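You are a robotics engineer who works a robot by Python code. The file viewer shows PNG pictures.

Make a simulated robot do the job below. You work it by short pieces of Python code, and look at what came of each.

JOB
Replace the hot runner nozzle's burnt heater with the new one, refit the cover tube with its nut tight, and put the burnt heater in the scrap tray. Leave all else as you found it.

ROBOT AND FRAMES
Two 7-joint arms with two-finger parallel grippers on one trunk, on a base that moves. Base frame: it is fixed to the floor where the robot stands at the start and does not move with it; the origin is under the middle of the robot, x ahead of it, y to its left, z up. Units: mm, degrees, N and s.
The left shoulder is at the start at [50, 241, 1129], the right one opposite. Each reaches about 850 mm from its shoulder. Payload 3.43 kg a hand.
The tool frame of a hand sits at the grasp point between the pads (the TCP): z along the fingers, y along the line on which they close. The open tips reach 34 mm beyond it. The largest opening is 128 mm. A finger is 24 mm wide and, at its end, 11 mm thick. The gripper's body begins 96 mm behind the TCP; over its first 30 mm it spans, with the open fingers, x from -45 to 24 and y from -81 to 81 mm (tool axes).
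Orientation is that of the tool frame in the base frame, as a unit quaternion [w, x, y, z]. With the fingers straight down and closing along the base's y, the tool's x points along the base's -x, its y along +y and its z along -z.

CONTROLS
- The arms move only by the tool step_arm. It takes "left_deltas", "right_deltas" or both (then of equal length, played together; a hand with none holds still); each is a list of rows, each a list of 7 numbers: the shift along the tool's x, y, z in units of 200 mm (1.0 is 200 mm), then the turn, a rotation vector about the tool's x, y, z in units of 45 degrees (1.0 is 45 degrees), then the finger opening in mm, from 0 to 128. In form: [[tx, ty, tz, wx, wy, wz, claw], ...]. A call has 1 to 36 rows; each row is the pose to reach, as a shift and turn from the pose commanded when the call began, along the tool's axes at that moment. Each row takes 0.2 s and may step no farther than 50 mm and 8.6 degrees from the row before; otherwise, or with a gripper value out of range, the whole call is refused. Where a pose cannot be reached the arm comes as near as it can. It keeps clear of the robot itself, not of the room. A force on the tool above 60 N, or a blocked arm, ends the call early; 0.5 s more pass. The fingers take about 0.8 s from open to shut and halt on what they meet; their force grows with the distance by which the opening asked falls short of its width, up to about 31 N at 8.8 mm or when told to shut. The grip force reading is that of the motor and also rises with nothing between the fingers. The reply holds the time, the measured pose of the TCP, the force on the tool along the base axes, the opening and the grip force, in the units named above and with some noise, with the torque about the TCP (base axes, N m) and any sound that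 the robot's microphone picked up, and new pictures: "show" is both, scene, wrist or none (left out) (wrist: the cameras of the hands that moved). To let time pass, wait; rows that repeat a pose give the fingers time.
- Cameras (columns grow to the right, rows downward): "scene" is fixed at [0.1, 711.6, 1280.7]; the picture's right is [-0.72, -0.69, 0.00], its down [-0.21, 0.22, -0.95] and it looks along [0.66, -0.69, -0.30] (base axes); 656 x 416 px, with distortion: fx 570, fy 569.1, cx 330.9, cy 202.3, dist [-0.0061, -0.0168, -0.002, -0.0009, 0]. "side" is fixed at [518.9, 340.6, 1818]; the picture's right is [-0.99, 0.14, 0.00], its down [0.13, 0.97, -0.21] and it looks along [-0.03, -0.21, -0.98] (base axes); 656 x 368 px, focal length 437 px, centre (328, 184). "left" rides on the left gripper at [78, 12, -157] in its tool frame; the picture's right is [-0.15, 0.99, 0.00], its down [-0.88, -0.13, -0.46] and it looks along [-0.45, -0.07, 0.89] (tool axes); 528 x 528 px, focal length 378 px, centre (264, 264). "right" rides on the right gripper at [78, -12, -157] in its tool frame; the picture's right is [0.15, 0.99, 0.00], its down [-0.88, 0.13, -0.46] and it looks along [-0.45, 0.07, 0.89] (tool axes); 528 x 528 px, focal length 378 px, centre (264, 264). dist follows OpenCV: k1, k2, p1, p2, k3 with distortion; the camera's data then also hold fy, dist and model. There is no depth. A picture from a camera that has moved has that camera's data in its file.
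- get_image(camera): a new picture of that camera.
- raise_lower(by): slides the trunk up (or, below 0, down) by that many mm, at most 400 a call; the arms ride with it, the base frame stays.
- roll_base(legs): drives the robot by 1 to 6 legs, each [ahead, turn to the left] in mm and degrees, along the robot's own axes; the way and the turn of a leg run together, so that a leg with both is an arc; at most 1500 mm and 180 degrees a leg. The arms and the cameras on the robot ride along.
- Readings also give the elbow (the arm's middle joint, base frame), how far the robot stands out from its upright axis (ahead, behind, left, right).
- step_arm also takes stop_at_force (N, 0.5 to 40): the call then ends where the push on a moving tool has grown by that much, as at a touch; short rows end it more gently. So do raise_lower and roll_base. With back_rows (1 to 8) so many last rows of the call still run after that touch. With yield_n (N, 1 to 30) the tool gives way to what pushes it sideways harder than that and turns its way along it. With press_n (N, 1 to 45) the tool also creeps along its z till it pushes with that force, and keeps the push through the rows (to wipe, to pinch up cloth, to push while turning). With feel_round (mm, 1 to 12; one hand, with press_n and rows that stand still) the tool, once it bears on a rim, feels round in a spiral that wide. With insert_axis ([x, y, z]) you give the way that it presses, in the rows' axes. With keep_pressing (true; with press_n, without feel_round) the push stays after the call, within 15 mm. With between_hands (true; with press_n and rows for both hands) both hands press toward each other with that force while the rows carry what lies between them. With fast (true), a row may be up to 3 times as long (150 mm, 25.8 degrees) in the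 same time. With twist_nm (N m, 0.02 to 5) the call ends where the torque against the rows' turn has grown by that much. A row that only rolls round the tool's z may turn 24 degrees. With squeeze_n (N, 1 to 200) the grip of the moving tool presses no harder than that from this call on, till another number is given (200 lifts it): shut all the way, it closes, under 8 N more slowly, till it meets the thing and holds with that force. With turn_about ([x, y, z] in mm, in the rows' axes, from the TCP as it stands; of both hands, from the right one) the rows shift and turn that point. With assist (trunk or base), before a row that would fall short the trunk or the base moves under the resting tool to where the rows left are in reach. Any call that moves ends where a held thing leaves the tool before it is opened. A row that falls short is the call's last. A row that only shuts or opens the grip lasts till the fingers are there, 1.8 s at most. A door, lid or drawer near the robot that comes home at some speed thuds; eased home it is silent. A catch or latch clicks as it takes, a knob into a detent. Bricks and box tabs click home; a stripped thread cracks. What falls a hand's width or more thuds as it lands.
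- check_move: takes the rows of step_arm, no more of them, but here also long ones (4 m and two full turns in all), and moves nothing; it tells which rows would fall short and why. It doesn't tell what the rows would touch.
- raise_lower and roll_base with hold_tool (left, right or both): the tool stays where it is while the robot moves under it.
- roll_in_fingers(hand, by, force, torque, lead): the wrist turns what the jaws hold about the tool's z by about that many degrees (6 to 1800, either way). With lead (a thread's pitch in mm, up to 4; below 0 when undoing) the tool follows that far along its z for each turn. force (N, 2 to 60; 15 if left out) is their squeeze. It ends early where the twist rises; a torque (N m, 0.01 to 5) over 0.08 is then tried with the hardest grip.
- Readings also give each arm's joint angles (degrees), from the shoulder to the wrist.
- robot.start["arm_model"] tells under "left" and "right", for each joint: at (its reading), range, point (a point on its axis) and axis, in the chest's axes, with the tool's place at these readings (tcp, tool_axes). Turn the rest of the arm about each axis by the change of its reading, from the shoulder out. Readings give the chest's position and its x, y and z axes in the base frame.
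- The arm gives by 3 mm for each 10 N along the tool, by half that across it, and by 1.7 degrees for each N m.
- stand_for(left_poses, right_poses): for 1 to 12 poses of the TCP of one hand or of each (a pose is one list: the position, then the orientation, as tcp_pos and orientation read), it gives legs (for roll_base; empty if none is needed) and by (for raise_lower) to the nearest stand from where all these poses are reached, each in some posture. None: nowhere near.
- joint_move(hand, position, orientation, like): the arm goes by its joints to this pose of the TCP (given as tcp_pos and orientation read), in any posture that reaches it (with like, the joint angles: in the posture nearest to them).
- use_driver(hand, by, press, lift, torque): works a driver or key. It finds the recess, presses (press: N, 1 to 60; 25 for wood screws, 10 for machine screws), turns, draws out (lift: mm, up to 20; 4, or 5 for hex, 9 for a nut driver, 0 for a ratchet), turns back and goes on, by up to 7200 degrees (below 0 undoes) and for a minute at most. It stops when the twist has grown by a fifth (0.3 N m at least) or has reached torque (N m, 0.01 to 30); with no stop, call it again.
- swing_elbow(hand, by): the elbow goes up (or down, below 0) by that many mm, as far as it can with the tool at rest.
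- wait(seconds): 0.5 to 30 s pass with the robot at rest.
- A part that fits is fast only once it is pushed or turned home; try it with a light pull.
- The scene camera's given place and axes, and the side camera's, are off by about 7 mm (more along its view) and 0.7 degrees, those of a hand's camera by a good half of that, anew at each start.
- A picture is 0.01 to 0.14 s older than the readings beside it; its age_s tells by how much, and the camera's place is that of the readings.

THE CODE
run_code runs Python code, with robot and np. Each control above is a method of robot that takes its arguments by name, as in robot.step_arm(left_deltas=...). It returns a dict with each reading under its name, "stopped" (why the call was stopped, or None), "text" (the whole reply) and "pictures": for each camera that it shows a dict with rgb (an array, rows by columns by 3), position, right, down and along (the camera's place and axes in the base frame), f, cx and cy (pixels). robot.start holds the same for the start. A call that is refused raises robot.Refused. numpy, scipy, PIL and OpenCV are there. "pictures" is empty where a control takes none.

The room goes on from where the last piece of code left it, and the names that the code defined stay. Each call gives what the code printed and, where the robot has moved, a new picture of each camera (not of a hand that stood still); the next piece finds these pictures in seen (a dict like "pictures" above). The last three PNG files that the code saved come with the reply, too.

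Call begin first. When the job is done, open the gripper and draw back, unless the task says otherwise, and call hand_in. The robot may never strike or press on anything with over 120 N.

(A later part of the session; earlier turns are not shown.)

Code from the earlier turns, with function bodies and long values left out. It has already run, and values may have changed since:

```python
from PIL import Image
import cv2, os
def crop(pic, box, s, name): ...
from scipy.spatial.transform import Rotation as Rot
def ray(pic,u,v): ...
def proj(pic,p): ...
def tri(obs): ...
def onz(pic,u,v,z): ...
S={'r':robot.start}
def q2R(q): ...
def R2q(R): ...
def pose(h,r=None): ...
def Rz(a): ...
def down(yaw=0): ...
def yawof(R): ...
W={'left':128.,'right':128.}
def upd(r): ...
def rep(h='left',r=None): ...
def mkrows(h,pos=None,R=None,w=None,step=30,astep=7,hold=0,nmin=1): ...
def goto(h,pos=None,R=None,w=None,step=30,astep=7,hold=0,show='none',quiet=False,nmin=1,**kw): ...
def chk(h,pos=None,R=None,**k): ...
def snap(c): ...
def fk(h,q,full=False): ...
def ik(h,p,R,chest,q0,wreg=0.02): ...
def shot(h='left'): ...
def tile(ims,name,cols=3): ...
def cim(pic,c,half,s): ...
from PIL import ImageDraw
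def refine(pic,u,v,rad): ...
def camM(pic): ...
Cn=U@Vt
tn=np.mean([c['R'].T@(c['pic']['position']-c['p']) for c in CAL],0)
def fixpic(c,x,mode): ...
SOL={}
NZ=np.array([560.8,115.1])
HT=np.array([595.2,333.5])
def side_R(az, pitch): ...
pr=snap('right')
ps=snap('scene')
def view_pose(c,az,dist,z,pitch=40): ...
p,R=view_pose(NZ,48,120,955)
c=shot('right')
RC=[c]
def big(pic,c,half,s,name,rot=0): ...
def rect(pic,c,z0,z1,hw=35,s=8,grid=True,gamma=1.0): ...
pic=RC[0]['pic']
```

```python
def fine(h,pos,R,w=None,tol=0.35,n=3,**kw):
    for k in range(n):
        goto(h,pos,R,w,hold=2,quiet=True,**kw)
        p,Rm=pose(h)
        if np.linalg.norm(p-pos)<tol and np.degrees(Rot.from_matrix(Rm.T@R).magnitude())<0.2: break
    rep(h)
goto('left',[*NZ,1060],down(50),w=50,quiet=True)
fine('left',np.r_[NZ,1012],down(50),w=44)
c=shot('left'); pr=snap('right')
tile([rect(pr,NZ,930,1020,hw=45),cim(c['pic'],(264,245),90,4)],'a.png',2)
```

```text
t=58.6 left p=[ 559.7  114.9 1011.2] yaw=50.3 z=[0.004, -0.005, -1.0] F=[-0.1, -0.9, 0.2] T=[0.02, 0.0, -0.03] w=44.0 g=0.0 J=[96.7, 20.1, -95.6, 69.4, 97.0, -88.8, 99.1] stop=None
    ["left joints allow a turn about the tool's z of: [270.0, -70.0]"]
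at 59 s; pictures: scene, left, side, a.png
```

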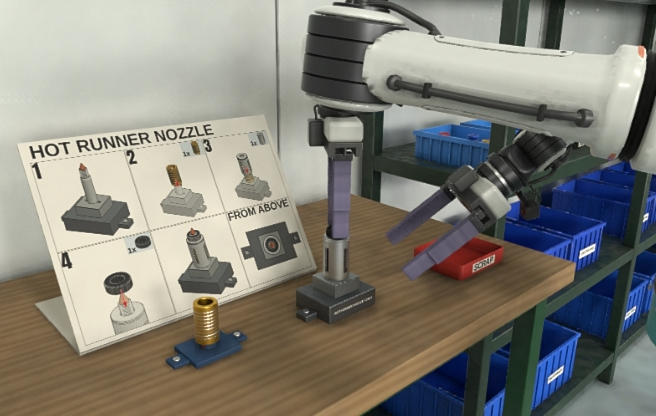

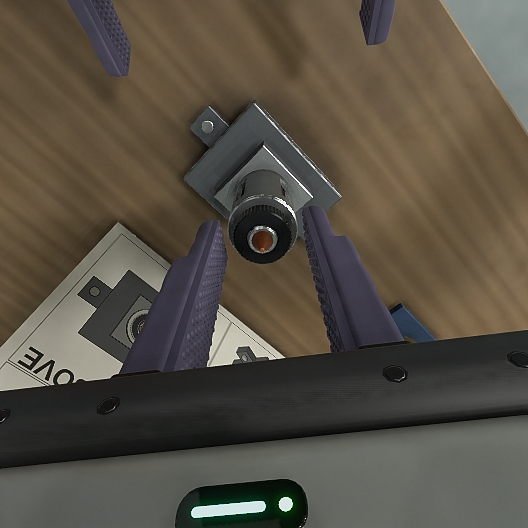

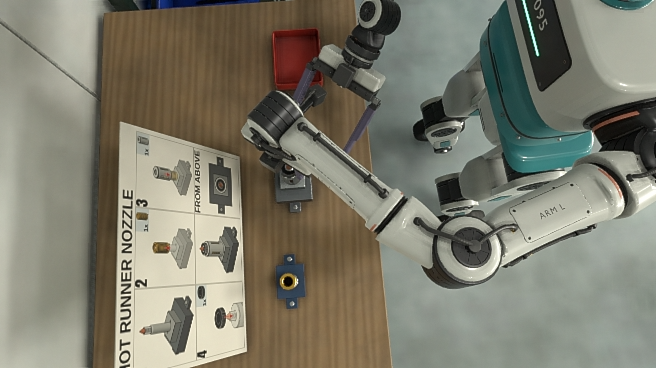

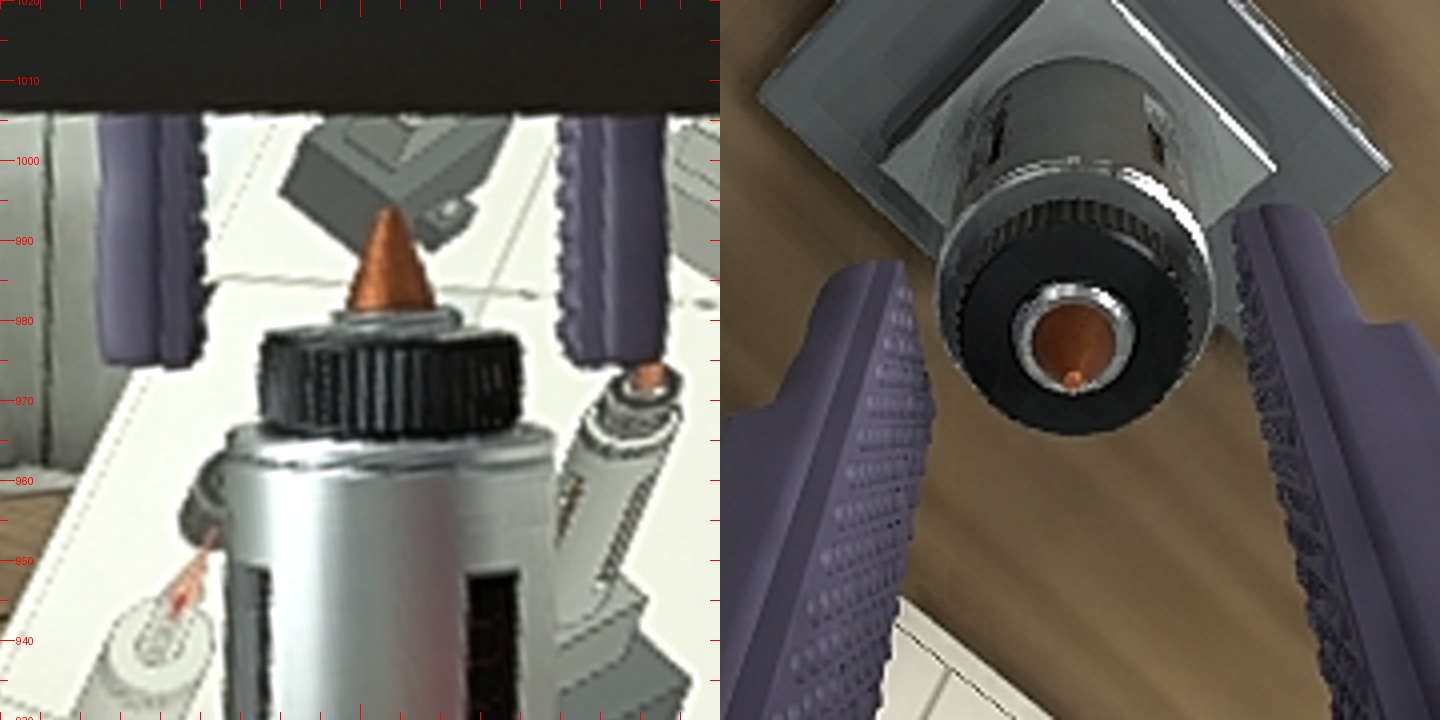

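```python
def fing(pr):
    return rect(pr,NZ,955,1000,hw=35,s=8)
ims=[]
for k in range(4):
    r=upd(robot.wait(seconds=0.5)); p,R=pose('left'); print(p,R[:,2]*1000,round(yawof(R),2),r['left_contact_force'],r['right_tcp_pos'],r['chest position'])
ims.append(fing(snap('right')))
for d in ([0,0,0],[0,-1,0],[0,0,0],[0,1,0],[0,-1,0]):
    r=upd(robot.step_arm(left_deltas=[[*[x/200 for x in d],0,0,0,44]]*3,show='none')); p,R=pose('left'); print(d,p,R[:,2]*1000,round(yawof(R),2),r['left_contact_force'],r['left_joint angles'])
    ims.append(fing(snap('right')))
tile(ims,'a.png',2)
```

```text
[ 559.7  114.8 1011.2] [   4.36   -4.58 -999.98] 50.31 [-0.1, -0.1, 0.9] [480.1, 26.3, 954.6] [0.5, 0.6, 1214.7]
[ 559.7  114.8 1011.2] [   4.36   -4.58 -999.98] 50.31 [0.4, 0.7, -0.4] [480.1, 26.3, 954.6] [0.5, 0.6, 1214.7]
[ 559.7  114.8 1011.2] [   4.36   -4.58 -999.98] 50.31 [1.1, 0.1, 0.1] [480.1, 26.3, 954.6] [0.5, 0.6, 1214.7]
[ 559.7  114.8 1011.2] [   4.36   -4.58 -999.98] 50.31 [0.2, 1.0, 0.6] [480.1, 26.3, 954.6] [0.5, 0.6, 1214.7]
[0, 0, 0] [ 559.7  114.8 1011.2] [   4.36   -4.58 -999.98] 50.31 [0.0, 0.2, -0.2] [96.8, 20.1, -95.6, 69.4, 97.0, -88.8, 99.0]
[0, -1, 0] [ 560.8  114.2 1011.5] [   4.36   -4.58 -999.98] 50.31 [0.1, -0.2, -0.2] [96.7, 19.9, -95.6, 69.0, 97.0, -88.8, 98.9]
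[0, 0, 0] [ 560.7  114.1 1011.4] [   4.35   -4.59 -999.98] 50.16 [0.3, 0.6, 0.1] [96.7, 19.9, -95.6, 69.1, 97.0, -88.8, 98.9]
[0, 1, 0] [ 559.2  114.7 1011.3] [   4.35   -4.59 -999.98] 50.16 [0.1, -0.6, -0.4] [96.7, 20.1, -95.6, 69.4, 97.0, -88.8, 99.1]
[0, -1, 0] [ 560.4  114.6 1011. ] [   4.36   -4.58 -999.98] 50.31 [-0.9, 0.7, -0.7] [96.7, 19.9, -95.5, 69.0, 97.0, -88.8, 98.9]
at 65 s; pictures: scene, side, a.png
```

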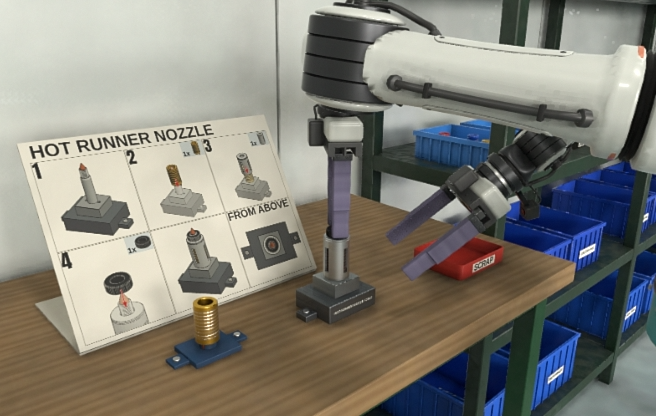

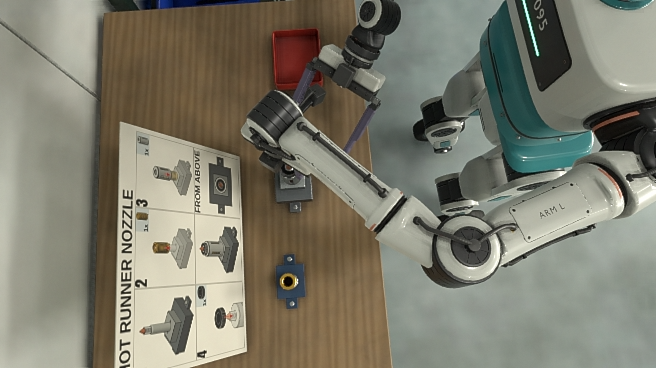

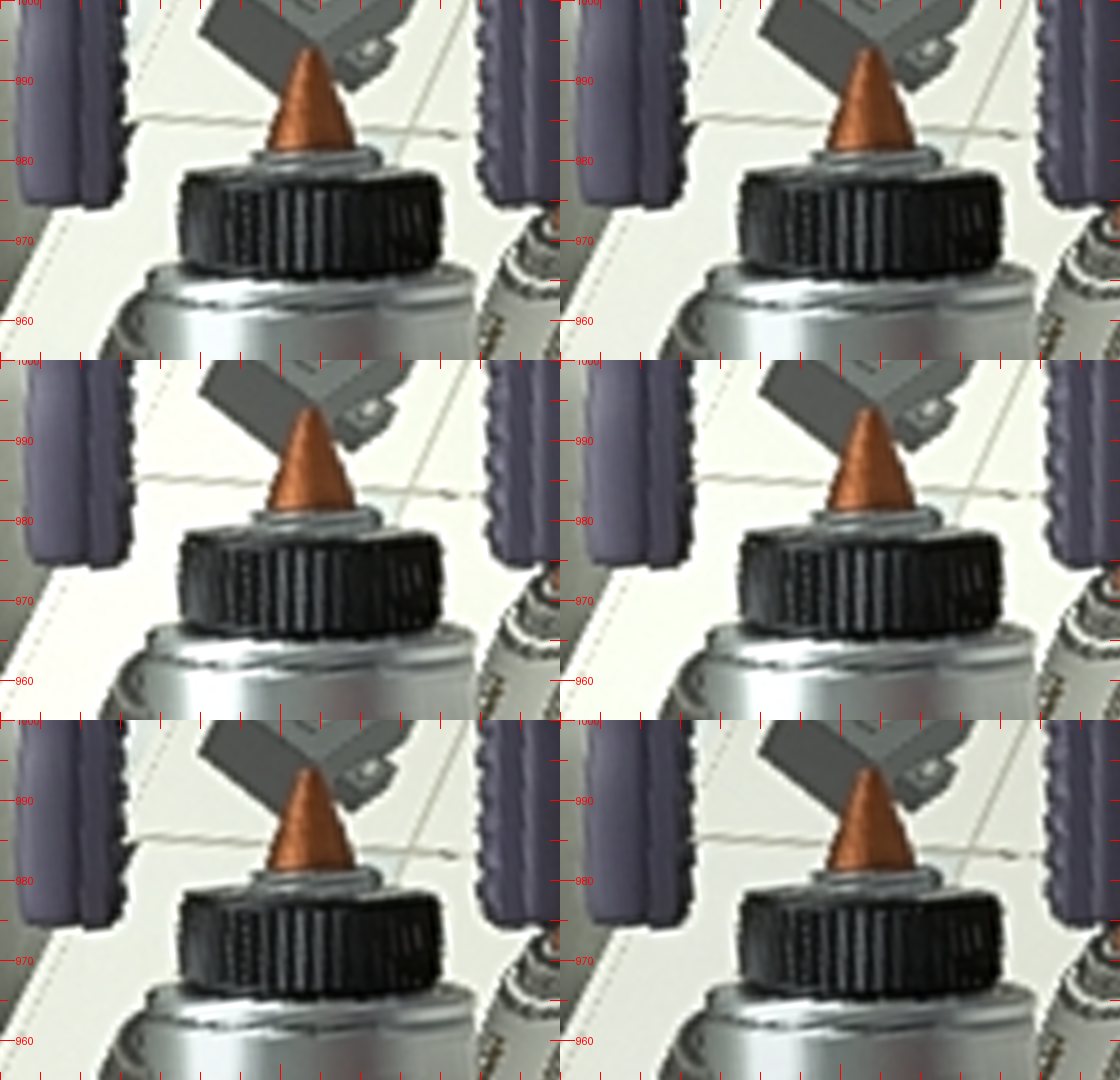

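```python
CMD={h:pose(h) for h in ('left','right')}
LOG=[]
def sync(h,a=1.0):
    p,R=pose(h); p0,R0=CMD[h]
    CMD[h]=(p0+a*(p-p0), R0@Rot.from_rotvec(a*Rot.from_matrix(R0.T@R).as_rotvec()).as_matrix())
def rows_to(h,wps,step=30,astep=7):
    # wps: list of (pos,R,w,n or None)
    p0,R0=CMD[h]; rows=[]; pa,Ra=p0,R0
    for pos,R,w,n in wps:
        pos=np.array(pos,float); rv=Rot.from_matrix(Ra.T@R).as_rotvec()
        if n is None: n=int(max(1,np.ceil(np.linalg.norm(pos-pa)/step),np.ceil(np.degrees(np.linalg.norm(rv))/astep)))
        for k in range(1,n+1):
            pk=pa+(pos-pa)*k/n; Rk=Ra@Rot.from_rotvec(rv*k/n).as_matrix()
            rows.append([*map(float,R0.T@(pk-p0)/200),*map(float,np.degrees(Rot.from_matrix(R0.T@Rk).as_rotvec())/45),float(w)])
        pa,Ra=pos,R
    return rows
def mv(h,pos=None,R=None,w=None,d=None,step=30,astep=7,hold=1,n=None,quiet=False,free=0.0,**kw):
    p0,R0=CMD[h]
    pos=p0.copy() if pos is None else np.array(pos,float)
    if d is not None: pos=pos+np.array(d,float)
    R=R0 if R is None else R
    if w is None: w=W[h]
    assert np.degrees(Rot.from_matrix(R0.T@R).magnitude())<175
    rows=rows_to(h,[(pos,R,w,n)],step,astep); rows+=[rows[-1]]*hold
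    assert len(rows)<=36,len(rows)
    r=upd(robot.step_arm(**{h+'_deltas':rows},show='none',**kw)); W[h]=w
    short='out of reach' in r['text']
    if r['stopped'] or short or 'press_n' in kw or 'yield_n' in kw: sync(h)
    else:
        CMD[h]=(pos,R)
        p,Rm=pose(h); LOG.append((h,p-pos,np.degrees(Rot.from_matrix(Rm@R.T).as_rotvec())))
        if free: sync(h,free)
    if not quiet or r['stopped'] or short: rep(h)
    return r
# average the reading error over some free moves above the nozzle
mv('left',[*NZ,1040],down(50),quiet=True)
for pp,yw in (([0,0,1070],0),([0,0,1040],-60),([0,0,1070],-100),([0,0,1040],-40),([0,0,1070],20),([0,0,1040],90),([0,0,1070],50),([0,0,1030],50)):
    mv('left',np.r_[NZ,0]+pp,down(yw),quiet=True)
for l in LOG: print(l[1],l[2])
dp=np.mean([l[1] for l in LOG],0); dr=np.mean([l[2] for l in LOG],0); print(dp,dr)
```

```text
[0.  0.  0.5] [ 0.1   0.05 -0.31]
[ 0.2 -0.1  0.9] [-0.23  0.   -0.34]
[ 0.4 -1.2  0. ] [-0.04  0.16 -0.41]
[ 1.  -0.1  0.6] [-0.06  0.25 -0.23]
[ 0.2 -0.1  0.4] [ 0.    0.   -0.35]
[ 0.3 -0.4  0.9] [ 0.13 -0.09 -0.3 ]
[-0.6  0.9  2.3] [ 0.08  0.08 -0.16]
[ 0.8  0.  -0.3] [ 0.15 -0.06 -0.71]
[ 0.6  0.4 -0.8] [ 0.21  0.1  -0.56]
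[ 0.32 -0.07  0.5 ] [ 0.04  0.05 -0.38]
at 80 s; pictures: scene, left, side
```

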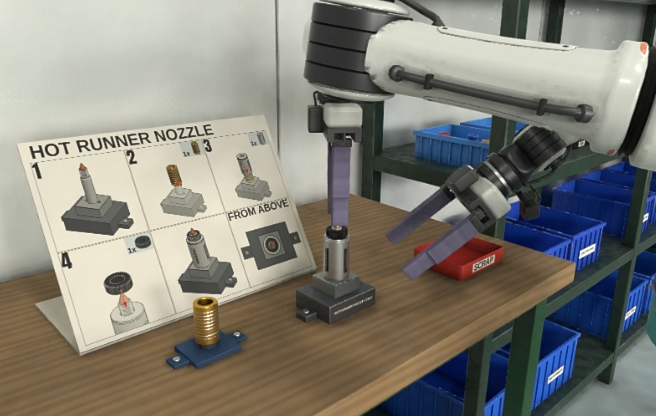

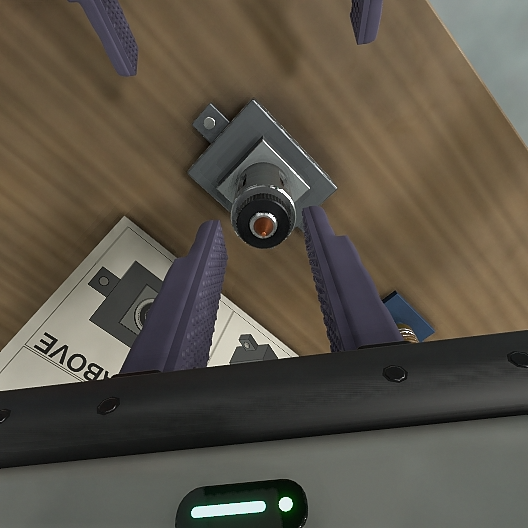

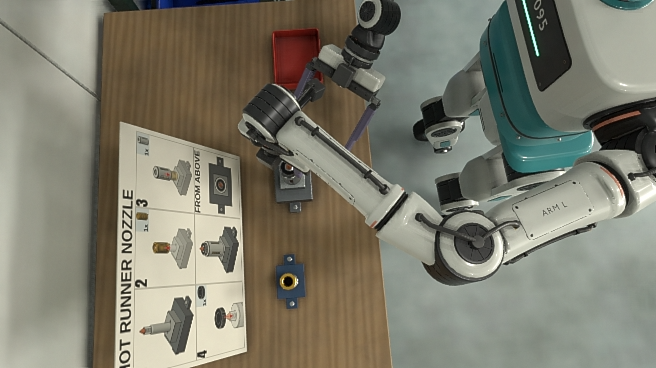

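```python
p,R=CMD['left']; CMD['left']=(p+dp,Rot.from_rotvec(np.radians(dr)).as_matrix()@R)
# calibrated left camera in the tool frame
x=SOL['tcp']; tC=tn+Cn@x[:3]; MC=Cn@Rot.from_rotvec(np.radians(x[3:6])).as_matrix()
def lpic(rgb=None,frame='cmd'):
    pic=dict(snap('left')) if rgb is None else dict(rgb=rgb,f=378.2,cx=264.,cy=264.)
    p,R=CMD['left'] if frame=='cmd' else ((np.zeros(3),np.eye(3)) if frame=='tool' else frame)
    pic['position']=p+R@tC; pic['right'],pic['down'],pic['along']=(R@MC).T
    pic['tp']=(p.copy(),R.copy())
    return pic
def top(pic,c,z,hw=25,s=10,circles=(),gamma=1.0,raw=False):
    # plan view at height z: up = +x, left = +y
    a=(np.arange(int(2*hw*s))+.5)/s-hw; A,B=np.meshgrid(a,a)
    Pp=np.stack([c[0]-B,c[1]-A,np.full_like(A,z)],-1).reshape(-1,3)
    uv=proj(pic,Pp).reshape(*A.shape,2).astype(np.float32)-.5
    img=cv2.remap(pic['rgb'],uv[...,0],uv[...,1],cv2.INTER_CUBIC)
    if raw: return img
    if gamma!=1: img=(255*(img/255.)**gamma).astype(np.uint8)
    im=Image.fromarray(img); dr=ImageDraw.Draw(im); m=hw*s
    for r in circles: dr.ellipse((m-r*s,m-r*s,m+r*s,m+r*s),outline=(0,255,0))
    dr.line((m-5,m,m+5,m),fill=(0,255,0)); dr.line((m,m-5,m,m+5),fill=(0,255,0))
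    return im
def copper(pic,c,z):
    img=top(pic,c,z,12,10,raw=True).astype(float)
    m=(img[...,0]>1.45*img[...,1])&(img[...,0]>35)
    m=cv2.morphologyEx(m.astype(np.uint8),cv2.MORPH_CLOSE,np.ones((15,15),np.uint8))
    cs,_=cv2.findContours(m,cv2.RETR_EXTERNAL,cv2.CHAIN_APPROX_NONE); cn=max(cs,key=len)
    (u,v),(a,b),_=cv2.fitEllipse(cn)
    return np.array([c[0]-((v+.5)/10-12),c[1]-((u+.5)/10-12)]),(a+b)/20
mv('left',[*NZ,1010],down(50),w=50,quiet=True)
PC=[]
for yw in (110,50,-10,-70,-130,-190):
    mv('left',R=down(yw),hold=2,quiet=True); pic=lpic(); PC.append(pic); print(yw,copper(pic,NZ,982),S['r']['left_tcp_pos'],S['r']['left_contact_force'])
tile([top(p,NZ,982,22,10,(5.5,8)) for p in PC],'a.png',3)
```

```text
110 (array([562.32, 113.82]), 11.063993835449219) [561.4, 114.5, 1010.3] [0.4, 0.2, -0.1]
50 (array([561.42, 113.87]), 11.134926986694335) [560.9, 114.6, 1010.2] [-0.1, 0.3, -1.1]
-10 (array([560.81, 114.92]), 11.180512237548829) [559.8, 116.4, 1010.5] [-0.3, 0.8, -0.5]
-70 (array([560.29, 116.28]), 11.128065490722657) [560.9, 116.0, 1010.8] [0.0, 0.0, 0.4]
-130 (array([562.67, 117.56]), 11.055931854248048) [560.8, 113.1, 1011.2] [0.1, -0.5, -1.0]
-190 (array([563.54, 115.16]), 10.815021896362305) [560.8, 115.7, 1009.5] [-0.1, -0.9, -0.8]
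at 95 s; pictures: scene, left, side, a.png
```

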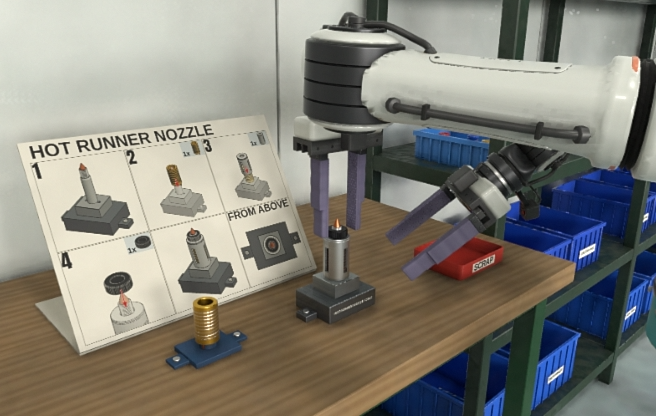

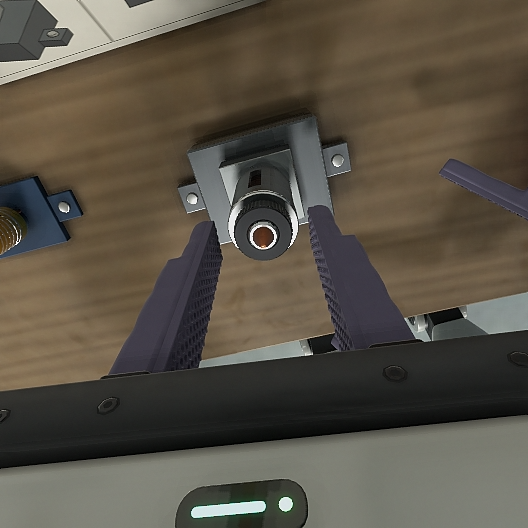

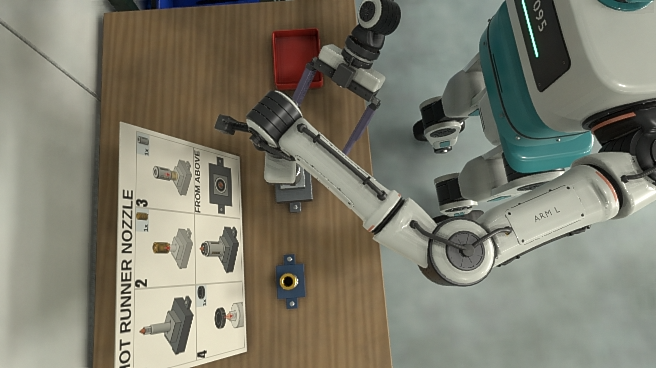

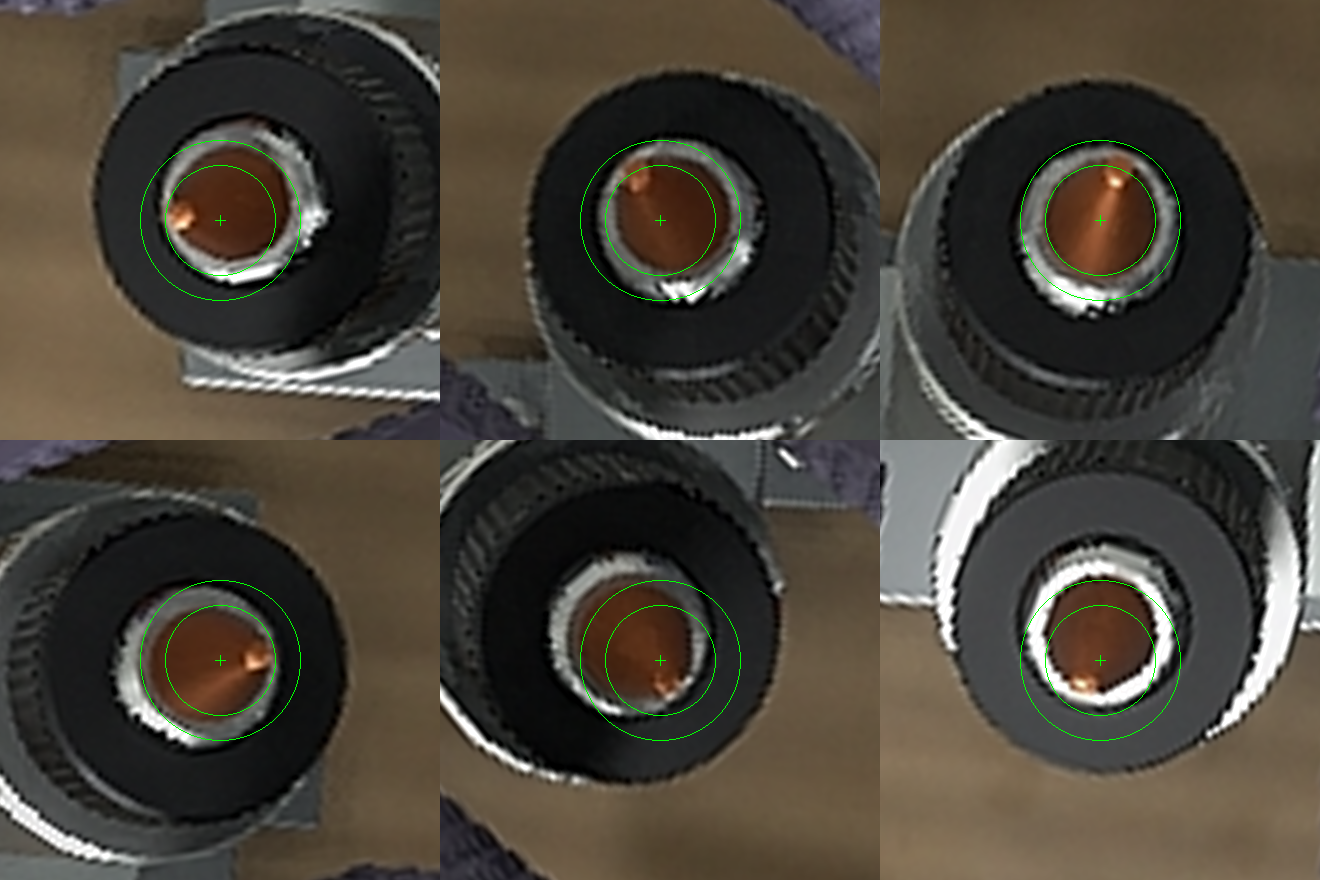

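```python
A=[];b=[]
for yw,pic in zip((110,50,-10,-70,-130,-190),PC):
    A.append(np.c_[np.eye(2),Rz(yw)[:2,:2]]); b.append(copper(pic,NZ,982)[0])
A=np.vstack(A); b=np.concatenate(b); sol=np.linalg.lstsq(A,b,rcond=None)[0]; print(sol,(A@sol-b).reshape(-1,2))
NZ=sol[:2].copy(); EC=sol[2:].copy()
mv('left',[*NZ,1010],down(-130),w=44,quiet=True)
mv('left',[*NZ,1004.5],n=2,hold=2)
r=mv('left',w=0,hold=2,squeeze_n=200)
pr=snap('right'); pic=lpic()
tile([rect(pr,NZ,940,1010,hw=40),top(pic,NZ,978,28,10,(5.5,8))],'a.png',2)
```

```text
[561.84 115.27  -1.55  -0.53] [[ 0.55  0.17]
 [-0.17 -0.13]
 [-0.59  0.09]
 [ 0.52  0.26]
 [-0.24 -0.77]
 [-0.08  0.36]]
t=98.1 left p=[ 561.5  113.6 1005.1] yaw=-130.1 z=[0.002, 0.001, -1.0] F=[-0.7, 0.0, 0.0] T=[0.0, 0.0, -0.01] w=44.0 g=0.0 J=[92.4, 19.7, -89.1, 68.5, 91.4, -92.4, -81.3] stop=None
    ["left joints allow a turn about the tool's z of: [90.0, -250.0]"]
t=99.3 left p=[ 561.6  113.6 1005. ] yaw=-130.1 z=[0.004, 0.002, -1.0] F=[0.7, -0.6, 1.0] T=[-0.03, -0.02, 0.03] w=31.0 g=30.7 J=[92.4, 19.8, -89.1, 68.5, 91.4, -92.3, -81.3] stop=None
    ["left joints allow a turn about the tool's z of: [90.0, -250.0]"]
at 99 s; pictures: scene, left, side, a.png
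```

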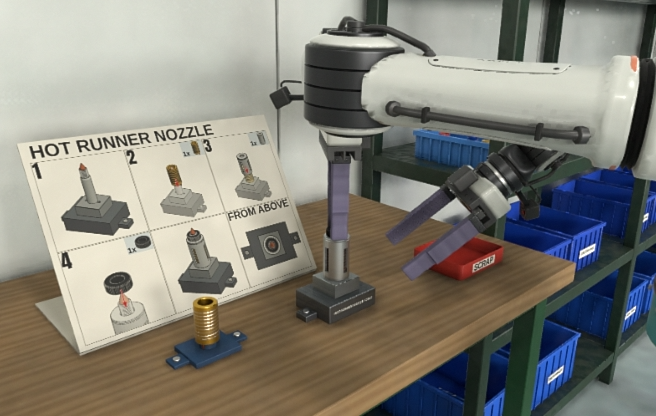

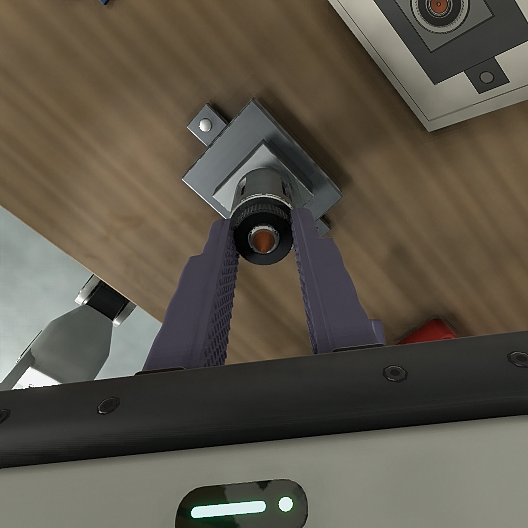

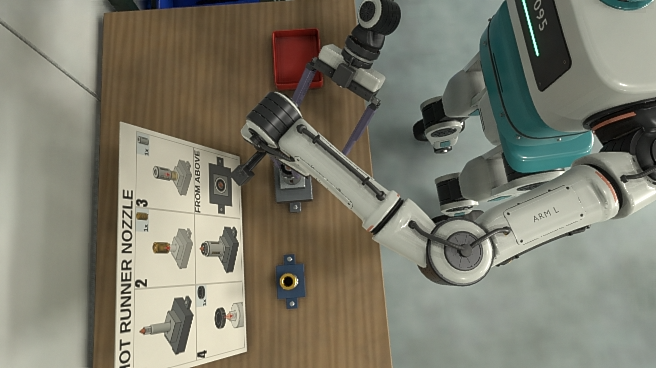

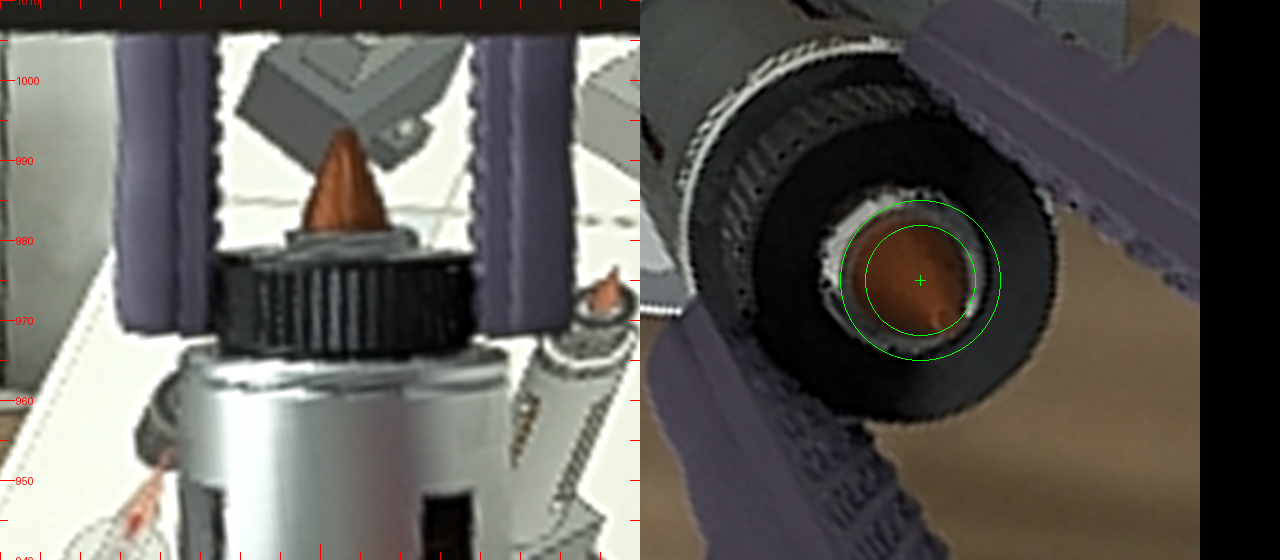

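```python
def short(h='left'):
    r=S['r']; p,R=pose(h); print(f"p={p} yaw={yawof(R):.1f} cmdyaw={yawof(CMD[h][1]):.1f} cmdz={CMD[h][0][2]:.2f} F={r[h+'_contact_force']} T={r[h+'_wrist_torque']} w={r[h+'_width']}", [l for l in r['text'].split('\n') if not l.startswith(('time','left','right','trunk','robot x','stands','chest'))], r['stopped'])
yw=-130
for dy in (2,2,3,5,8,20,40):
    yw+=dy
    mv('left',R=down(yw),d=[0,0,dy/360*1.5],hold=3,quiet=True); short()
    if abs(S['r']['left_wrist_torque'][2])>1.0: break
```

```text
p=[ 561.6  113.6 1005. ] yaw=-128.3 cmdyaw=-128.0 cmdz=1004.51 F=[-0.1, -0.4, 0.5] T=[0.01, 0.0, -0.11] w=31.0 [] None
p=[ 561.7  113.5 1005. ] yaw=-125.9 cmdyaw=-126.0 cmdz=1004.52 F=[-0.3, -0.3, -0.3] T=[-0.01, 0.0, -0.07] w=31.0 [] None
p=[ 561.7  113.5 1005. ] yaw=-123.1 cmdyaw=-123.0 cmdz=1004.53 F=[0.6, -0.6, -0.3] T=[0.0, 0.01, -0.03] w=31.0 [] None
p=[ 561.8  113.5 1005. ] yaw=-118.2 cmdyaw=-118.0 cmdz=1004.55 F=[1.2, 0.0, 0.3] T=[0.01, -0.02, -0.06] w=31.0 [] None
p=[ 561.8  113.4 1005.1] yaw=-110.0 cmdyaw=-110.0 cmdz=1004.58 F=[0.9, -0.7, 0.2] T=[0.01, -0.02, 0.01] w=31.0 [] None
p=[ 561.1  114.2 1004.8] yaw=-90.0 cmdyaw=-90.0 cmdz=1004.67 F=[3.0, -1.8, 0.3] T=[0.04, 0.08, -0.02] w=31.0 [] None
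p=[ 561.5  114.4 1004.9] yaw=-50.2 cmdyaw=-50.0 cmdz=1004.83 F=[2.3, -1.5, 0.6] T=[0.0, 0.04, -0.01] w=31.0 [] None
at 107 s; pictures: scene, left, side
```

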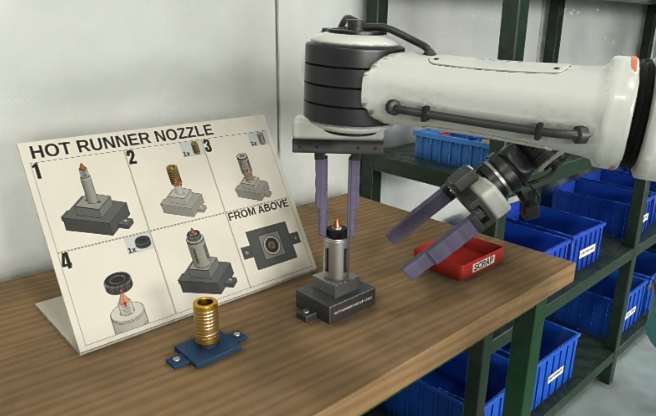

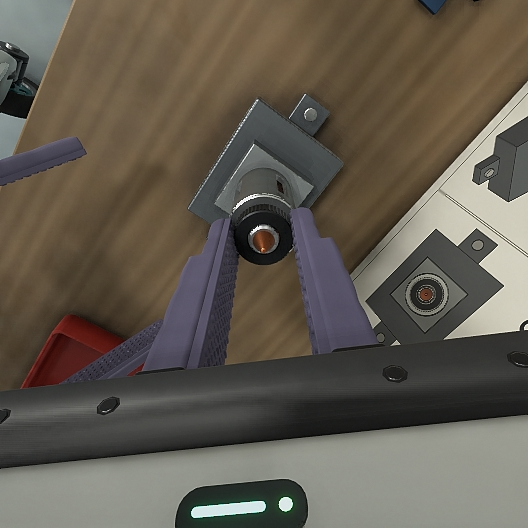

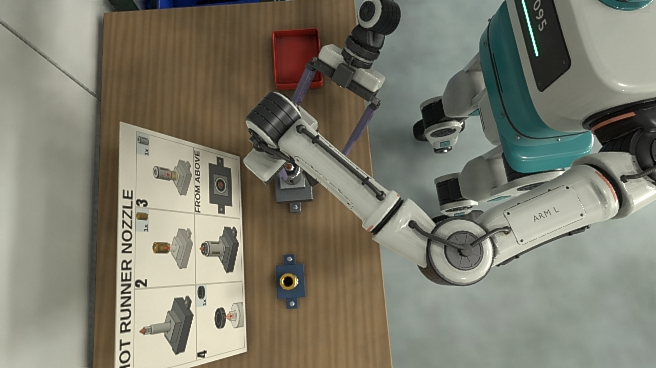

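```python
TOT=80
def turn(dy,pitch,hold=3,**kw):
    y0=yawof(CMD['left'][1]); 
    k=int(np.ceil(abs(dy)/170))
    for i in range(k):
        r=mv('left',R=down(y0+dy*(i+1)/k),d=[0,0,dy/k/360*pitch],hold=hold if i==k-1 else 0,quiet=True,**kw)
        if r['stopped']: break
    short(); return r
turn(100,1.5); TOT+=100
pr1=snap('right')
turn(60,1.5); TOT+=60
mv('left',d=[0,0,1.0],hold=3,quiet=True); short()
mv('left',d=[0,0,-1.0],hold=3,quiet=True); short()
mv('left',w=44,quiet=True)
turn(-240,0); pr2=snap('right')
tile([rect(pr,NZ,955,1000,hw=30,s=12),rect(pr1,NZ,955,1000,hw=30,s=12),rect(pr2,NZ,955,1000,hw=30,s=12)],'a.png',2)
```

```text
p=[ 561.2  116.1 1006.1] yaw=50.4 cmdyaw=50.0 cmdz=1005.25 F=[2.7, 2.5, 2.9] T=[0.07, 0.05, -0.04] w=31.0 [] None
p=[ 560.7  116.1 1006.3] yaw=110.0 cmdyaw=110.0 cmdz=1005.50 F=[1.2, 3.7, 3.8] T=[0.02, 0.02, 0.0] w=31.0 [] None
p=[ 560.7  116.1 1006.3] yaw=110.2 cmdyaw=110.0 cmdz=1006.50 F=[1.7, 3.2, 1.5] T=[-0.01, 0.0, -0.03] w=31.0 [] None
p=[ 560.7  116.1 1006.3] yaw=110.2 cmdyaw=110.0 cmdz=1005.50 F=[1.4, 4.0, 3.3] T=[0.0, 0.02, -0.01] w=31.0 [] None
p=[ 561.8  115.4 1005.2] yaw=-129.8 cmdyaw=-130.0 cmdz=1005.50 F=[-0.1, 0.3, -0.1] T=[0.0, 0.02, -0.01] w=43.9 [] None
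at 125 s; pictures: scene, left, side, a.png
```

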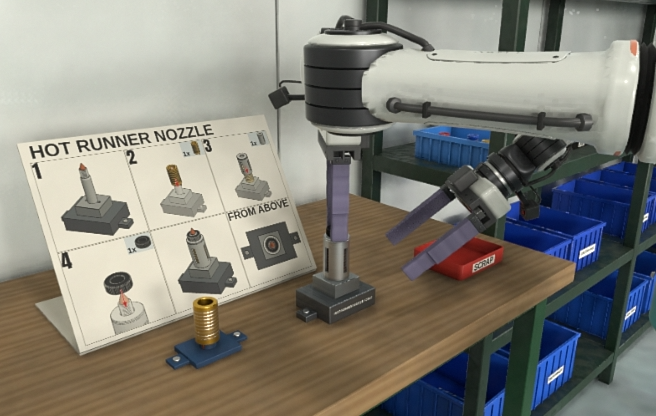

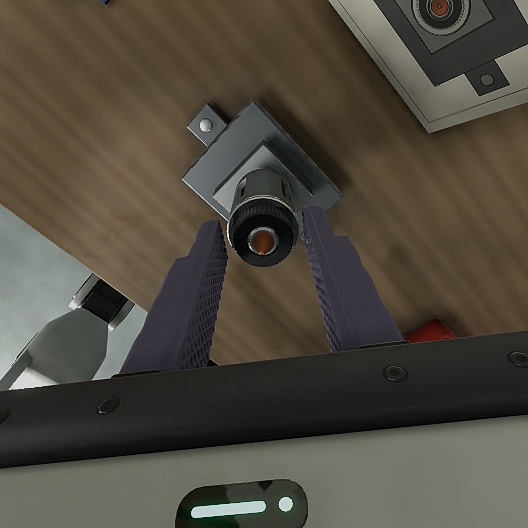

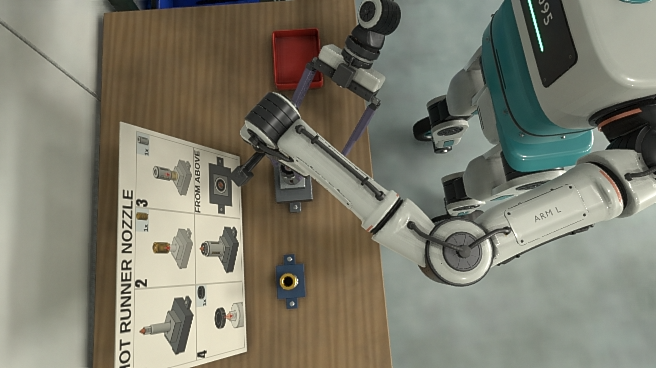

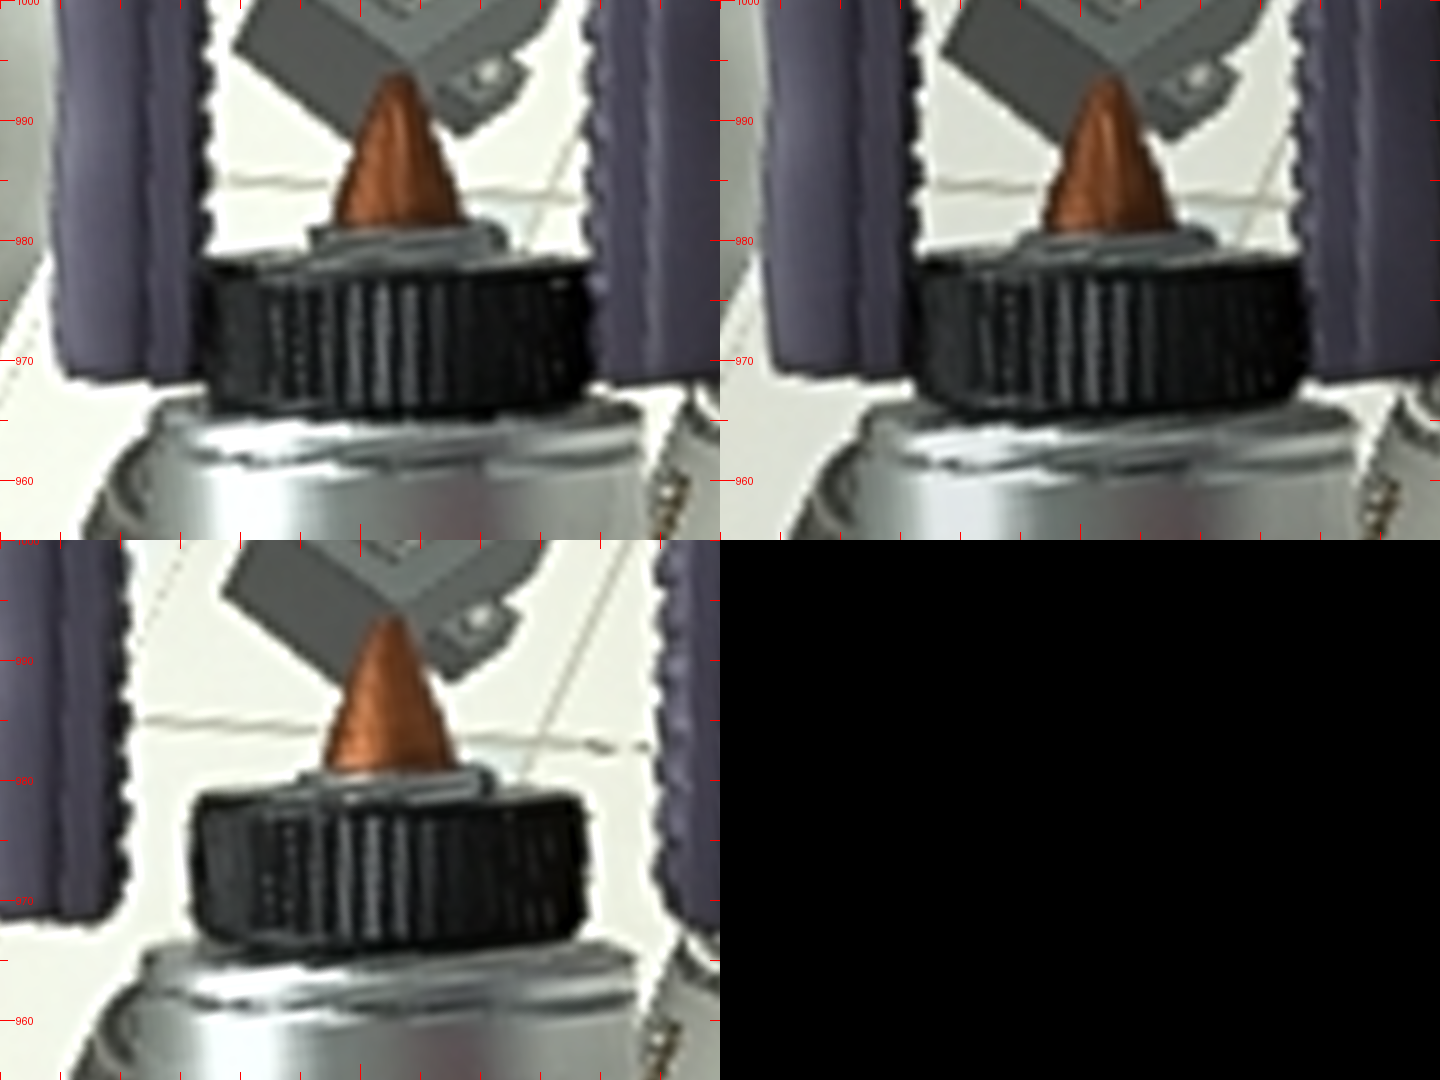

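```python
def F(h='left'): return np.array(S['r'][h+'_contact_force'])
def stroke_undo(pitch=1.5,y0=-130,y1=110):
    global TOT
    mv('left',w=0,hold=3,quiet=True); short()
    turn(y1-y0,pitch); TOT+=y1-y0
    f0=F()
    mv('left',d=[0,0,2.5],hold=4,quiet=True); f1=F(); short()
    if f1[2]>-1.5 and f0[2]-f1[2]<2.0:
        print('maybe free',TOT); return True
    mv('left',d=[0,0,-2.5],hold=1,quiet=True)
    mv('left',w=44,quiet=True)
    turn(y0-y1,0,hold=1); print('TOT',TOT)
    return False
ims=[]
for k in range(3):
    fr=stroke_undo()
    ims.append(rect(snap('right'),NZ,955,1000,hw=30,s=12))
    if fr: break
tile(ims,'a.png',2)
```

```text
p=[ 561.7  115.7 1005.3] yaw=-129.7 cmdyaw=-130.0 cmdz=1005.50 F=[0.8, -0.7, 0.0] T=[0.01, 0.0, -0.05] w=30.7 [] None
p=[ 561.9  115.3 1005.7] yaw=110.2 cmdyaw=110.0 cmdz=1006.50 F=[-1.7, -1.0, -6.6] T=[0.01, -0.07, 0.0] w=30.7 [] None
p=[ 561.9  115.3 1005.7] yaw=110.0 cmdyaw=110.0 cmdz=1009.00 F=[-3.0, -0.9, -12.5] T=[-0.02, -0.05, 0.0] w=30.7 [] None
p=[ 561.9  114.9 1005.5] yaw=-130.1 cmdyaw=-130.0 cmdz=1006.50 F=[0.9, 1.1, -0.5] T=[0.01, -0.01, 0.0] w=44.4 [] None
TOT 480
p=[ 561.6  115.3 1005.5] yaw=-129.9 cmdyaw=-130.0 cmdz=1006.50 F=[-1.7, 1.2, 0.4] T=[0.06, 0.07, 0.01] w=30.5 [] None
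p=[ 560.6  114.9 1006.4] yaw=110.2 cmdyaw=110.0 cmdz=1007.50 F=[-1.2, 1.3, 0.6] T=[0.04, -0.01, -0.01] w=30.5 [] None
p=[ 560.6  115.  1006.4] yaw=110.2 cmdyaw=110.0 cmdz=1010.00 F=[1.4, 1.8, 0.2] T=[0.02, 0.02, 0.01] w=30.5 [] None
maybe free 720
at 157 s; pictures: scene, right, left, side, a.png
```

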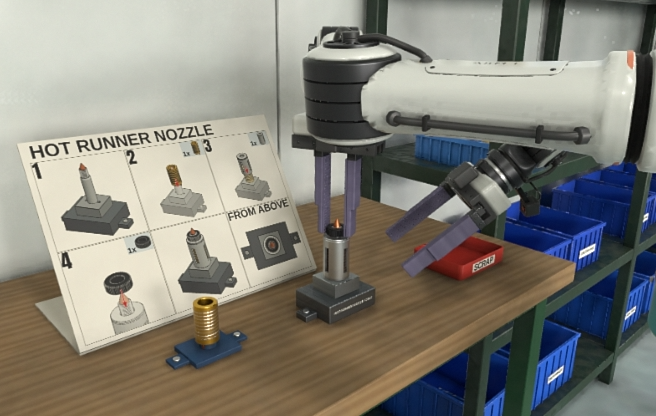

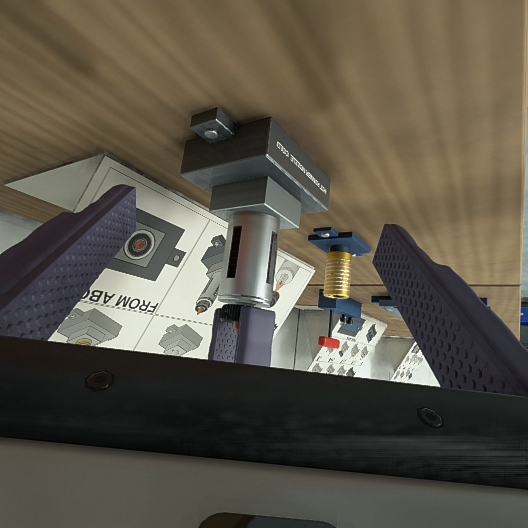

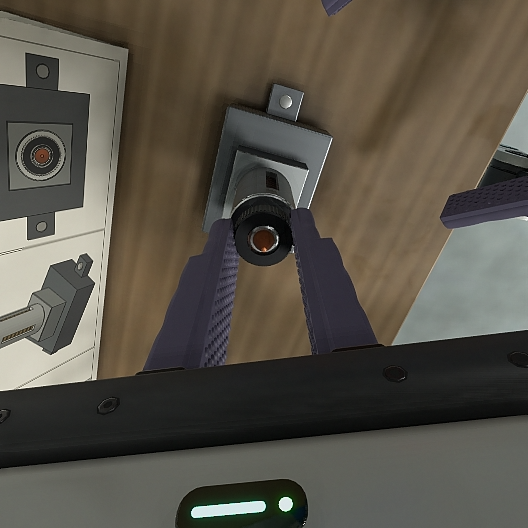

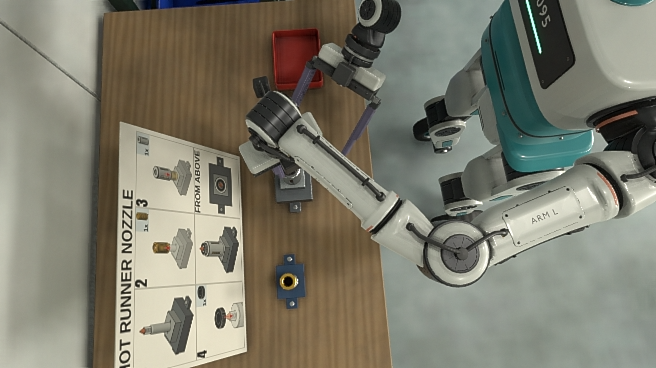

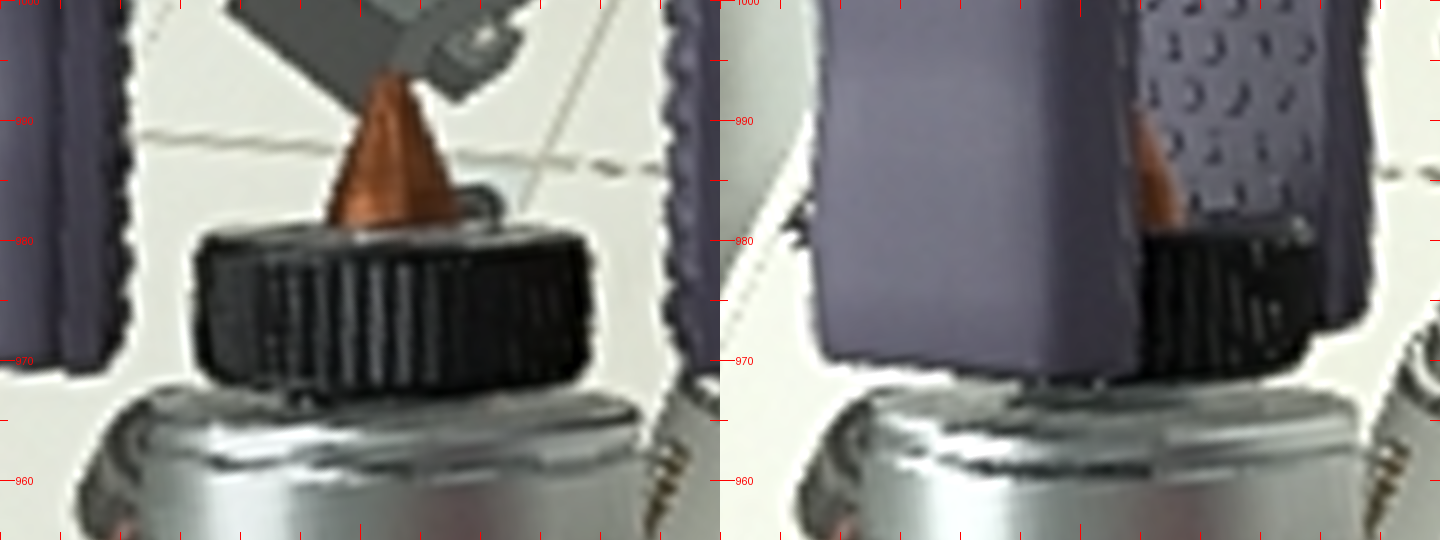

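```python
def body():
    r=S['r']; print('chest',r['chest position'],'R',r['right_tcp_pos'],'cmdR',CMD['right'][0],'base',r['robot x, y, heading'],'JL',r['left_joint angles'])
body()
upd(robot.wait(seconds=1.5)); short(); body()
for k in range(2):
    mv('left',d=[0,0,1.5],hold=4,quiet=True); short(); body()
    if F()[2]<-6: break
rect(snap('right'),NZ,955,1000,hw=30,s=12).save('a.png')
```

```text
chest [0.3, -0.4, 1224.4] R [482.3, 24.9, 961.6] cmdR [480.2  26.3 954.6] base [3.2, 2.9, 0.1] JL [88.6, 19.5, -83.9, 68.4, 86.6, -94.9, 158.9]
p=[ 560.6  115.  1006.4] yaw=110.2 cmdyaw=110.0 cmdz=1010.00 F=[2.0, 1.1, -0.1] T=[0.07, 0.05, -0.02] w=30.5 [] None
chest [0.3, -0.4, 1224.4] R [482.3, 24.9, 961.6] cmdR [480.2  26.3 954.6] base [3.2, 2.9, 0.1] JL [88.6, 19.5, -83.9, 68.5, 86.5, -94.9, 158.9]
p=[ 560.6  115.  1006.4] yaw=110.2 cmdyaw=110.0 cmdz=1011.50 F=[-0.2, 0.0, -2.7] T=[0.04, 0.04, 0.01] w=30.5 [] None
chest [0.3, -0.6, 1224.4] R [482.3, 24.8, 961.6] cmdR [480.2  26.3 954.6] base [3.2, 2.9, 0.1] JL [88.6, 19.5, -83.9, 68.4, 86.6, -94.9, 158.8]
p=[ 560.6  115.  1006.4] yaw=110.2 cmdyaw=110.0 cmdz=1013.00 F=[1.3, 1.2, -7.6] T=[0.03, 0.02, -0.05] w=30.5 [] None
chest [0.3, 0.2, 1225.7] R [482.7, 24.9, 961.4] cmdR [480.2  26.3 954.6] base [3.2, 2.9, 0.1] JL [88.6, 19.6, -83.8, 68.6, 86.5, -95.0, 159.0]
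at 161 s; pictures: scene, side, a.png
```

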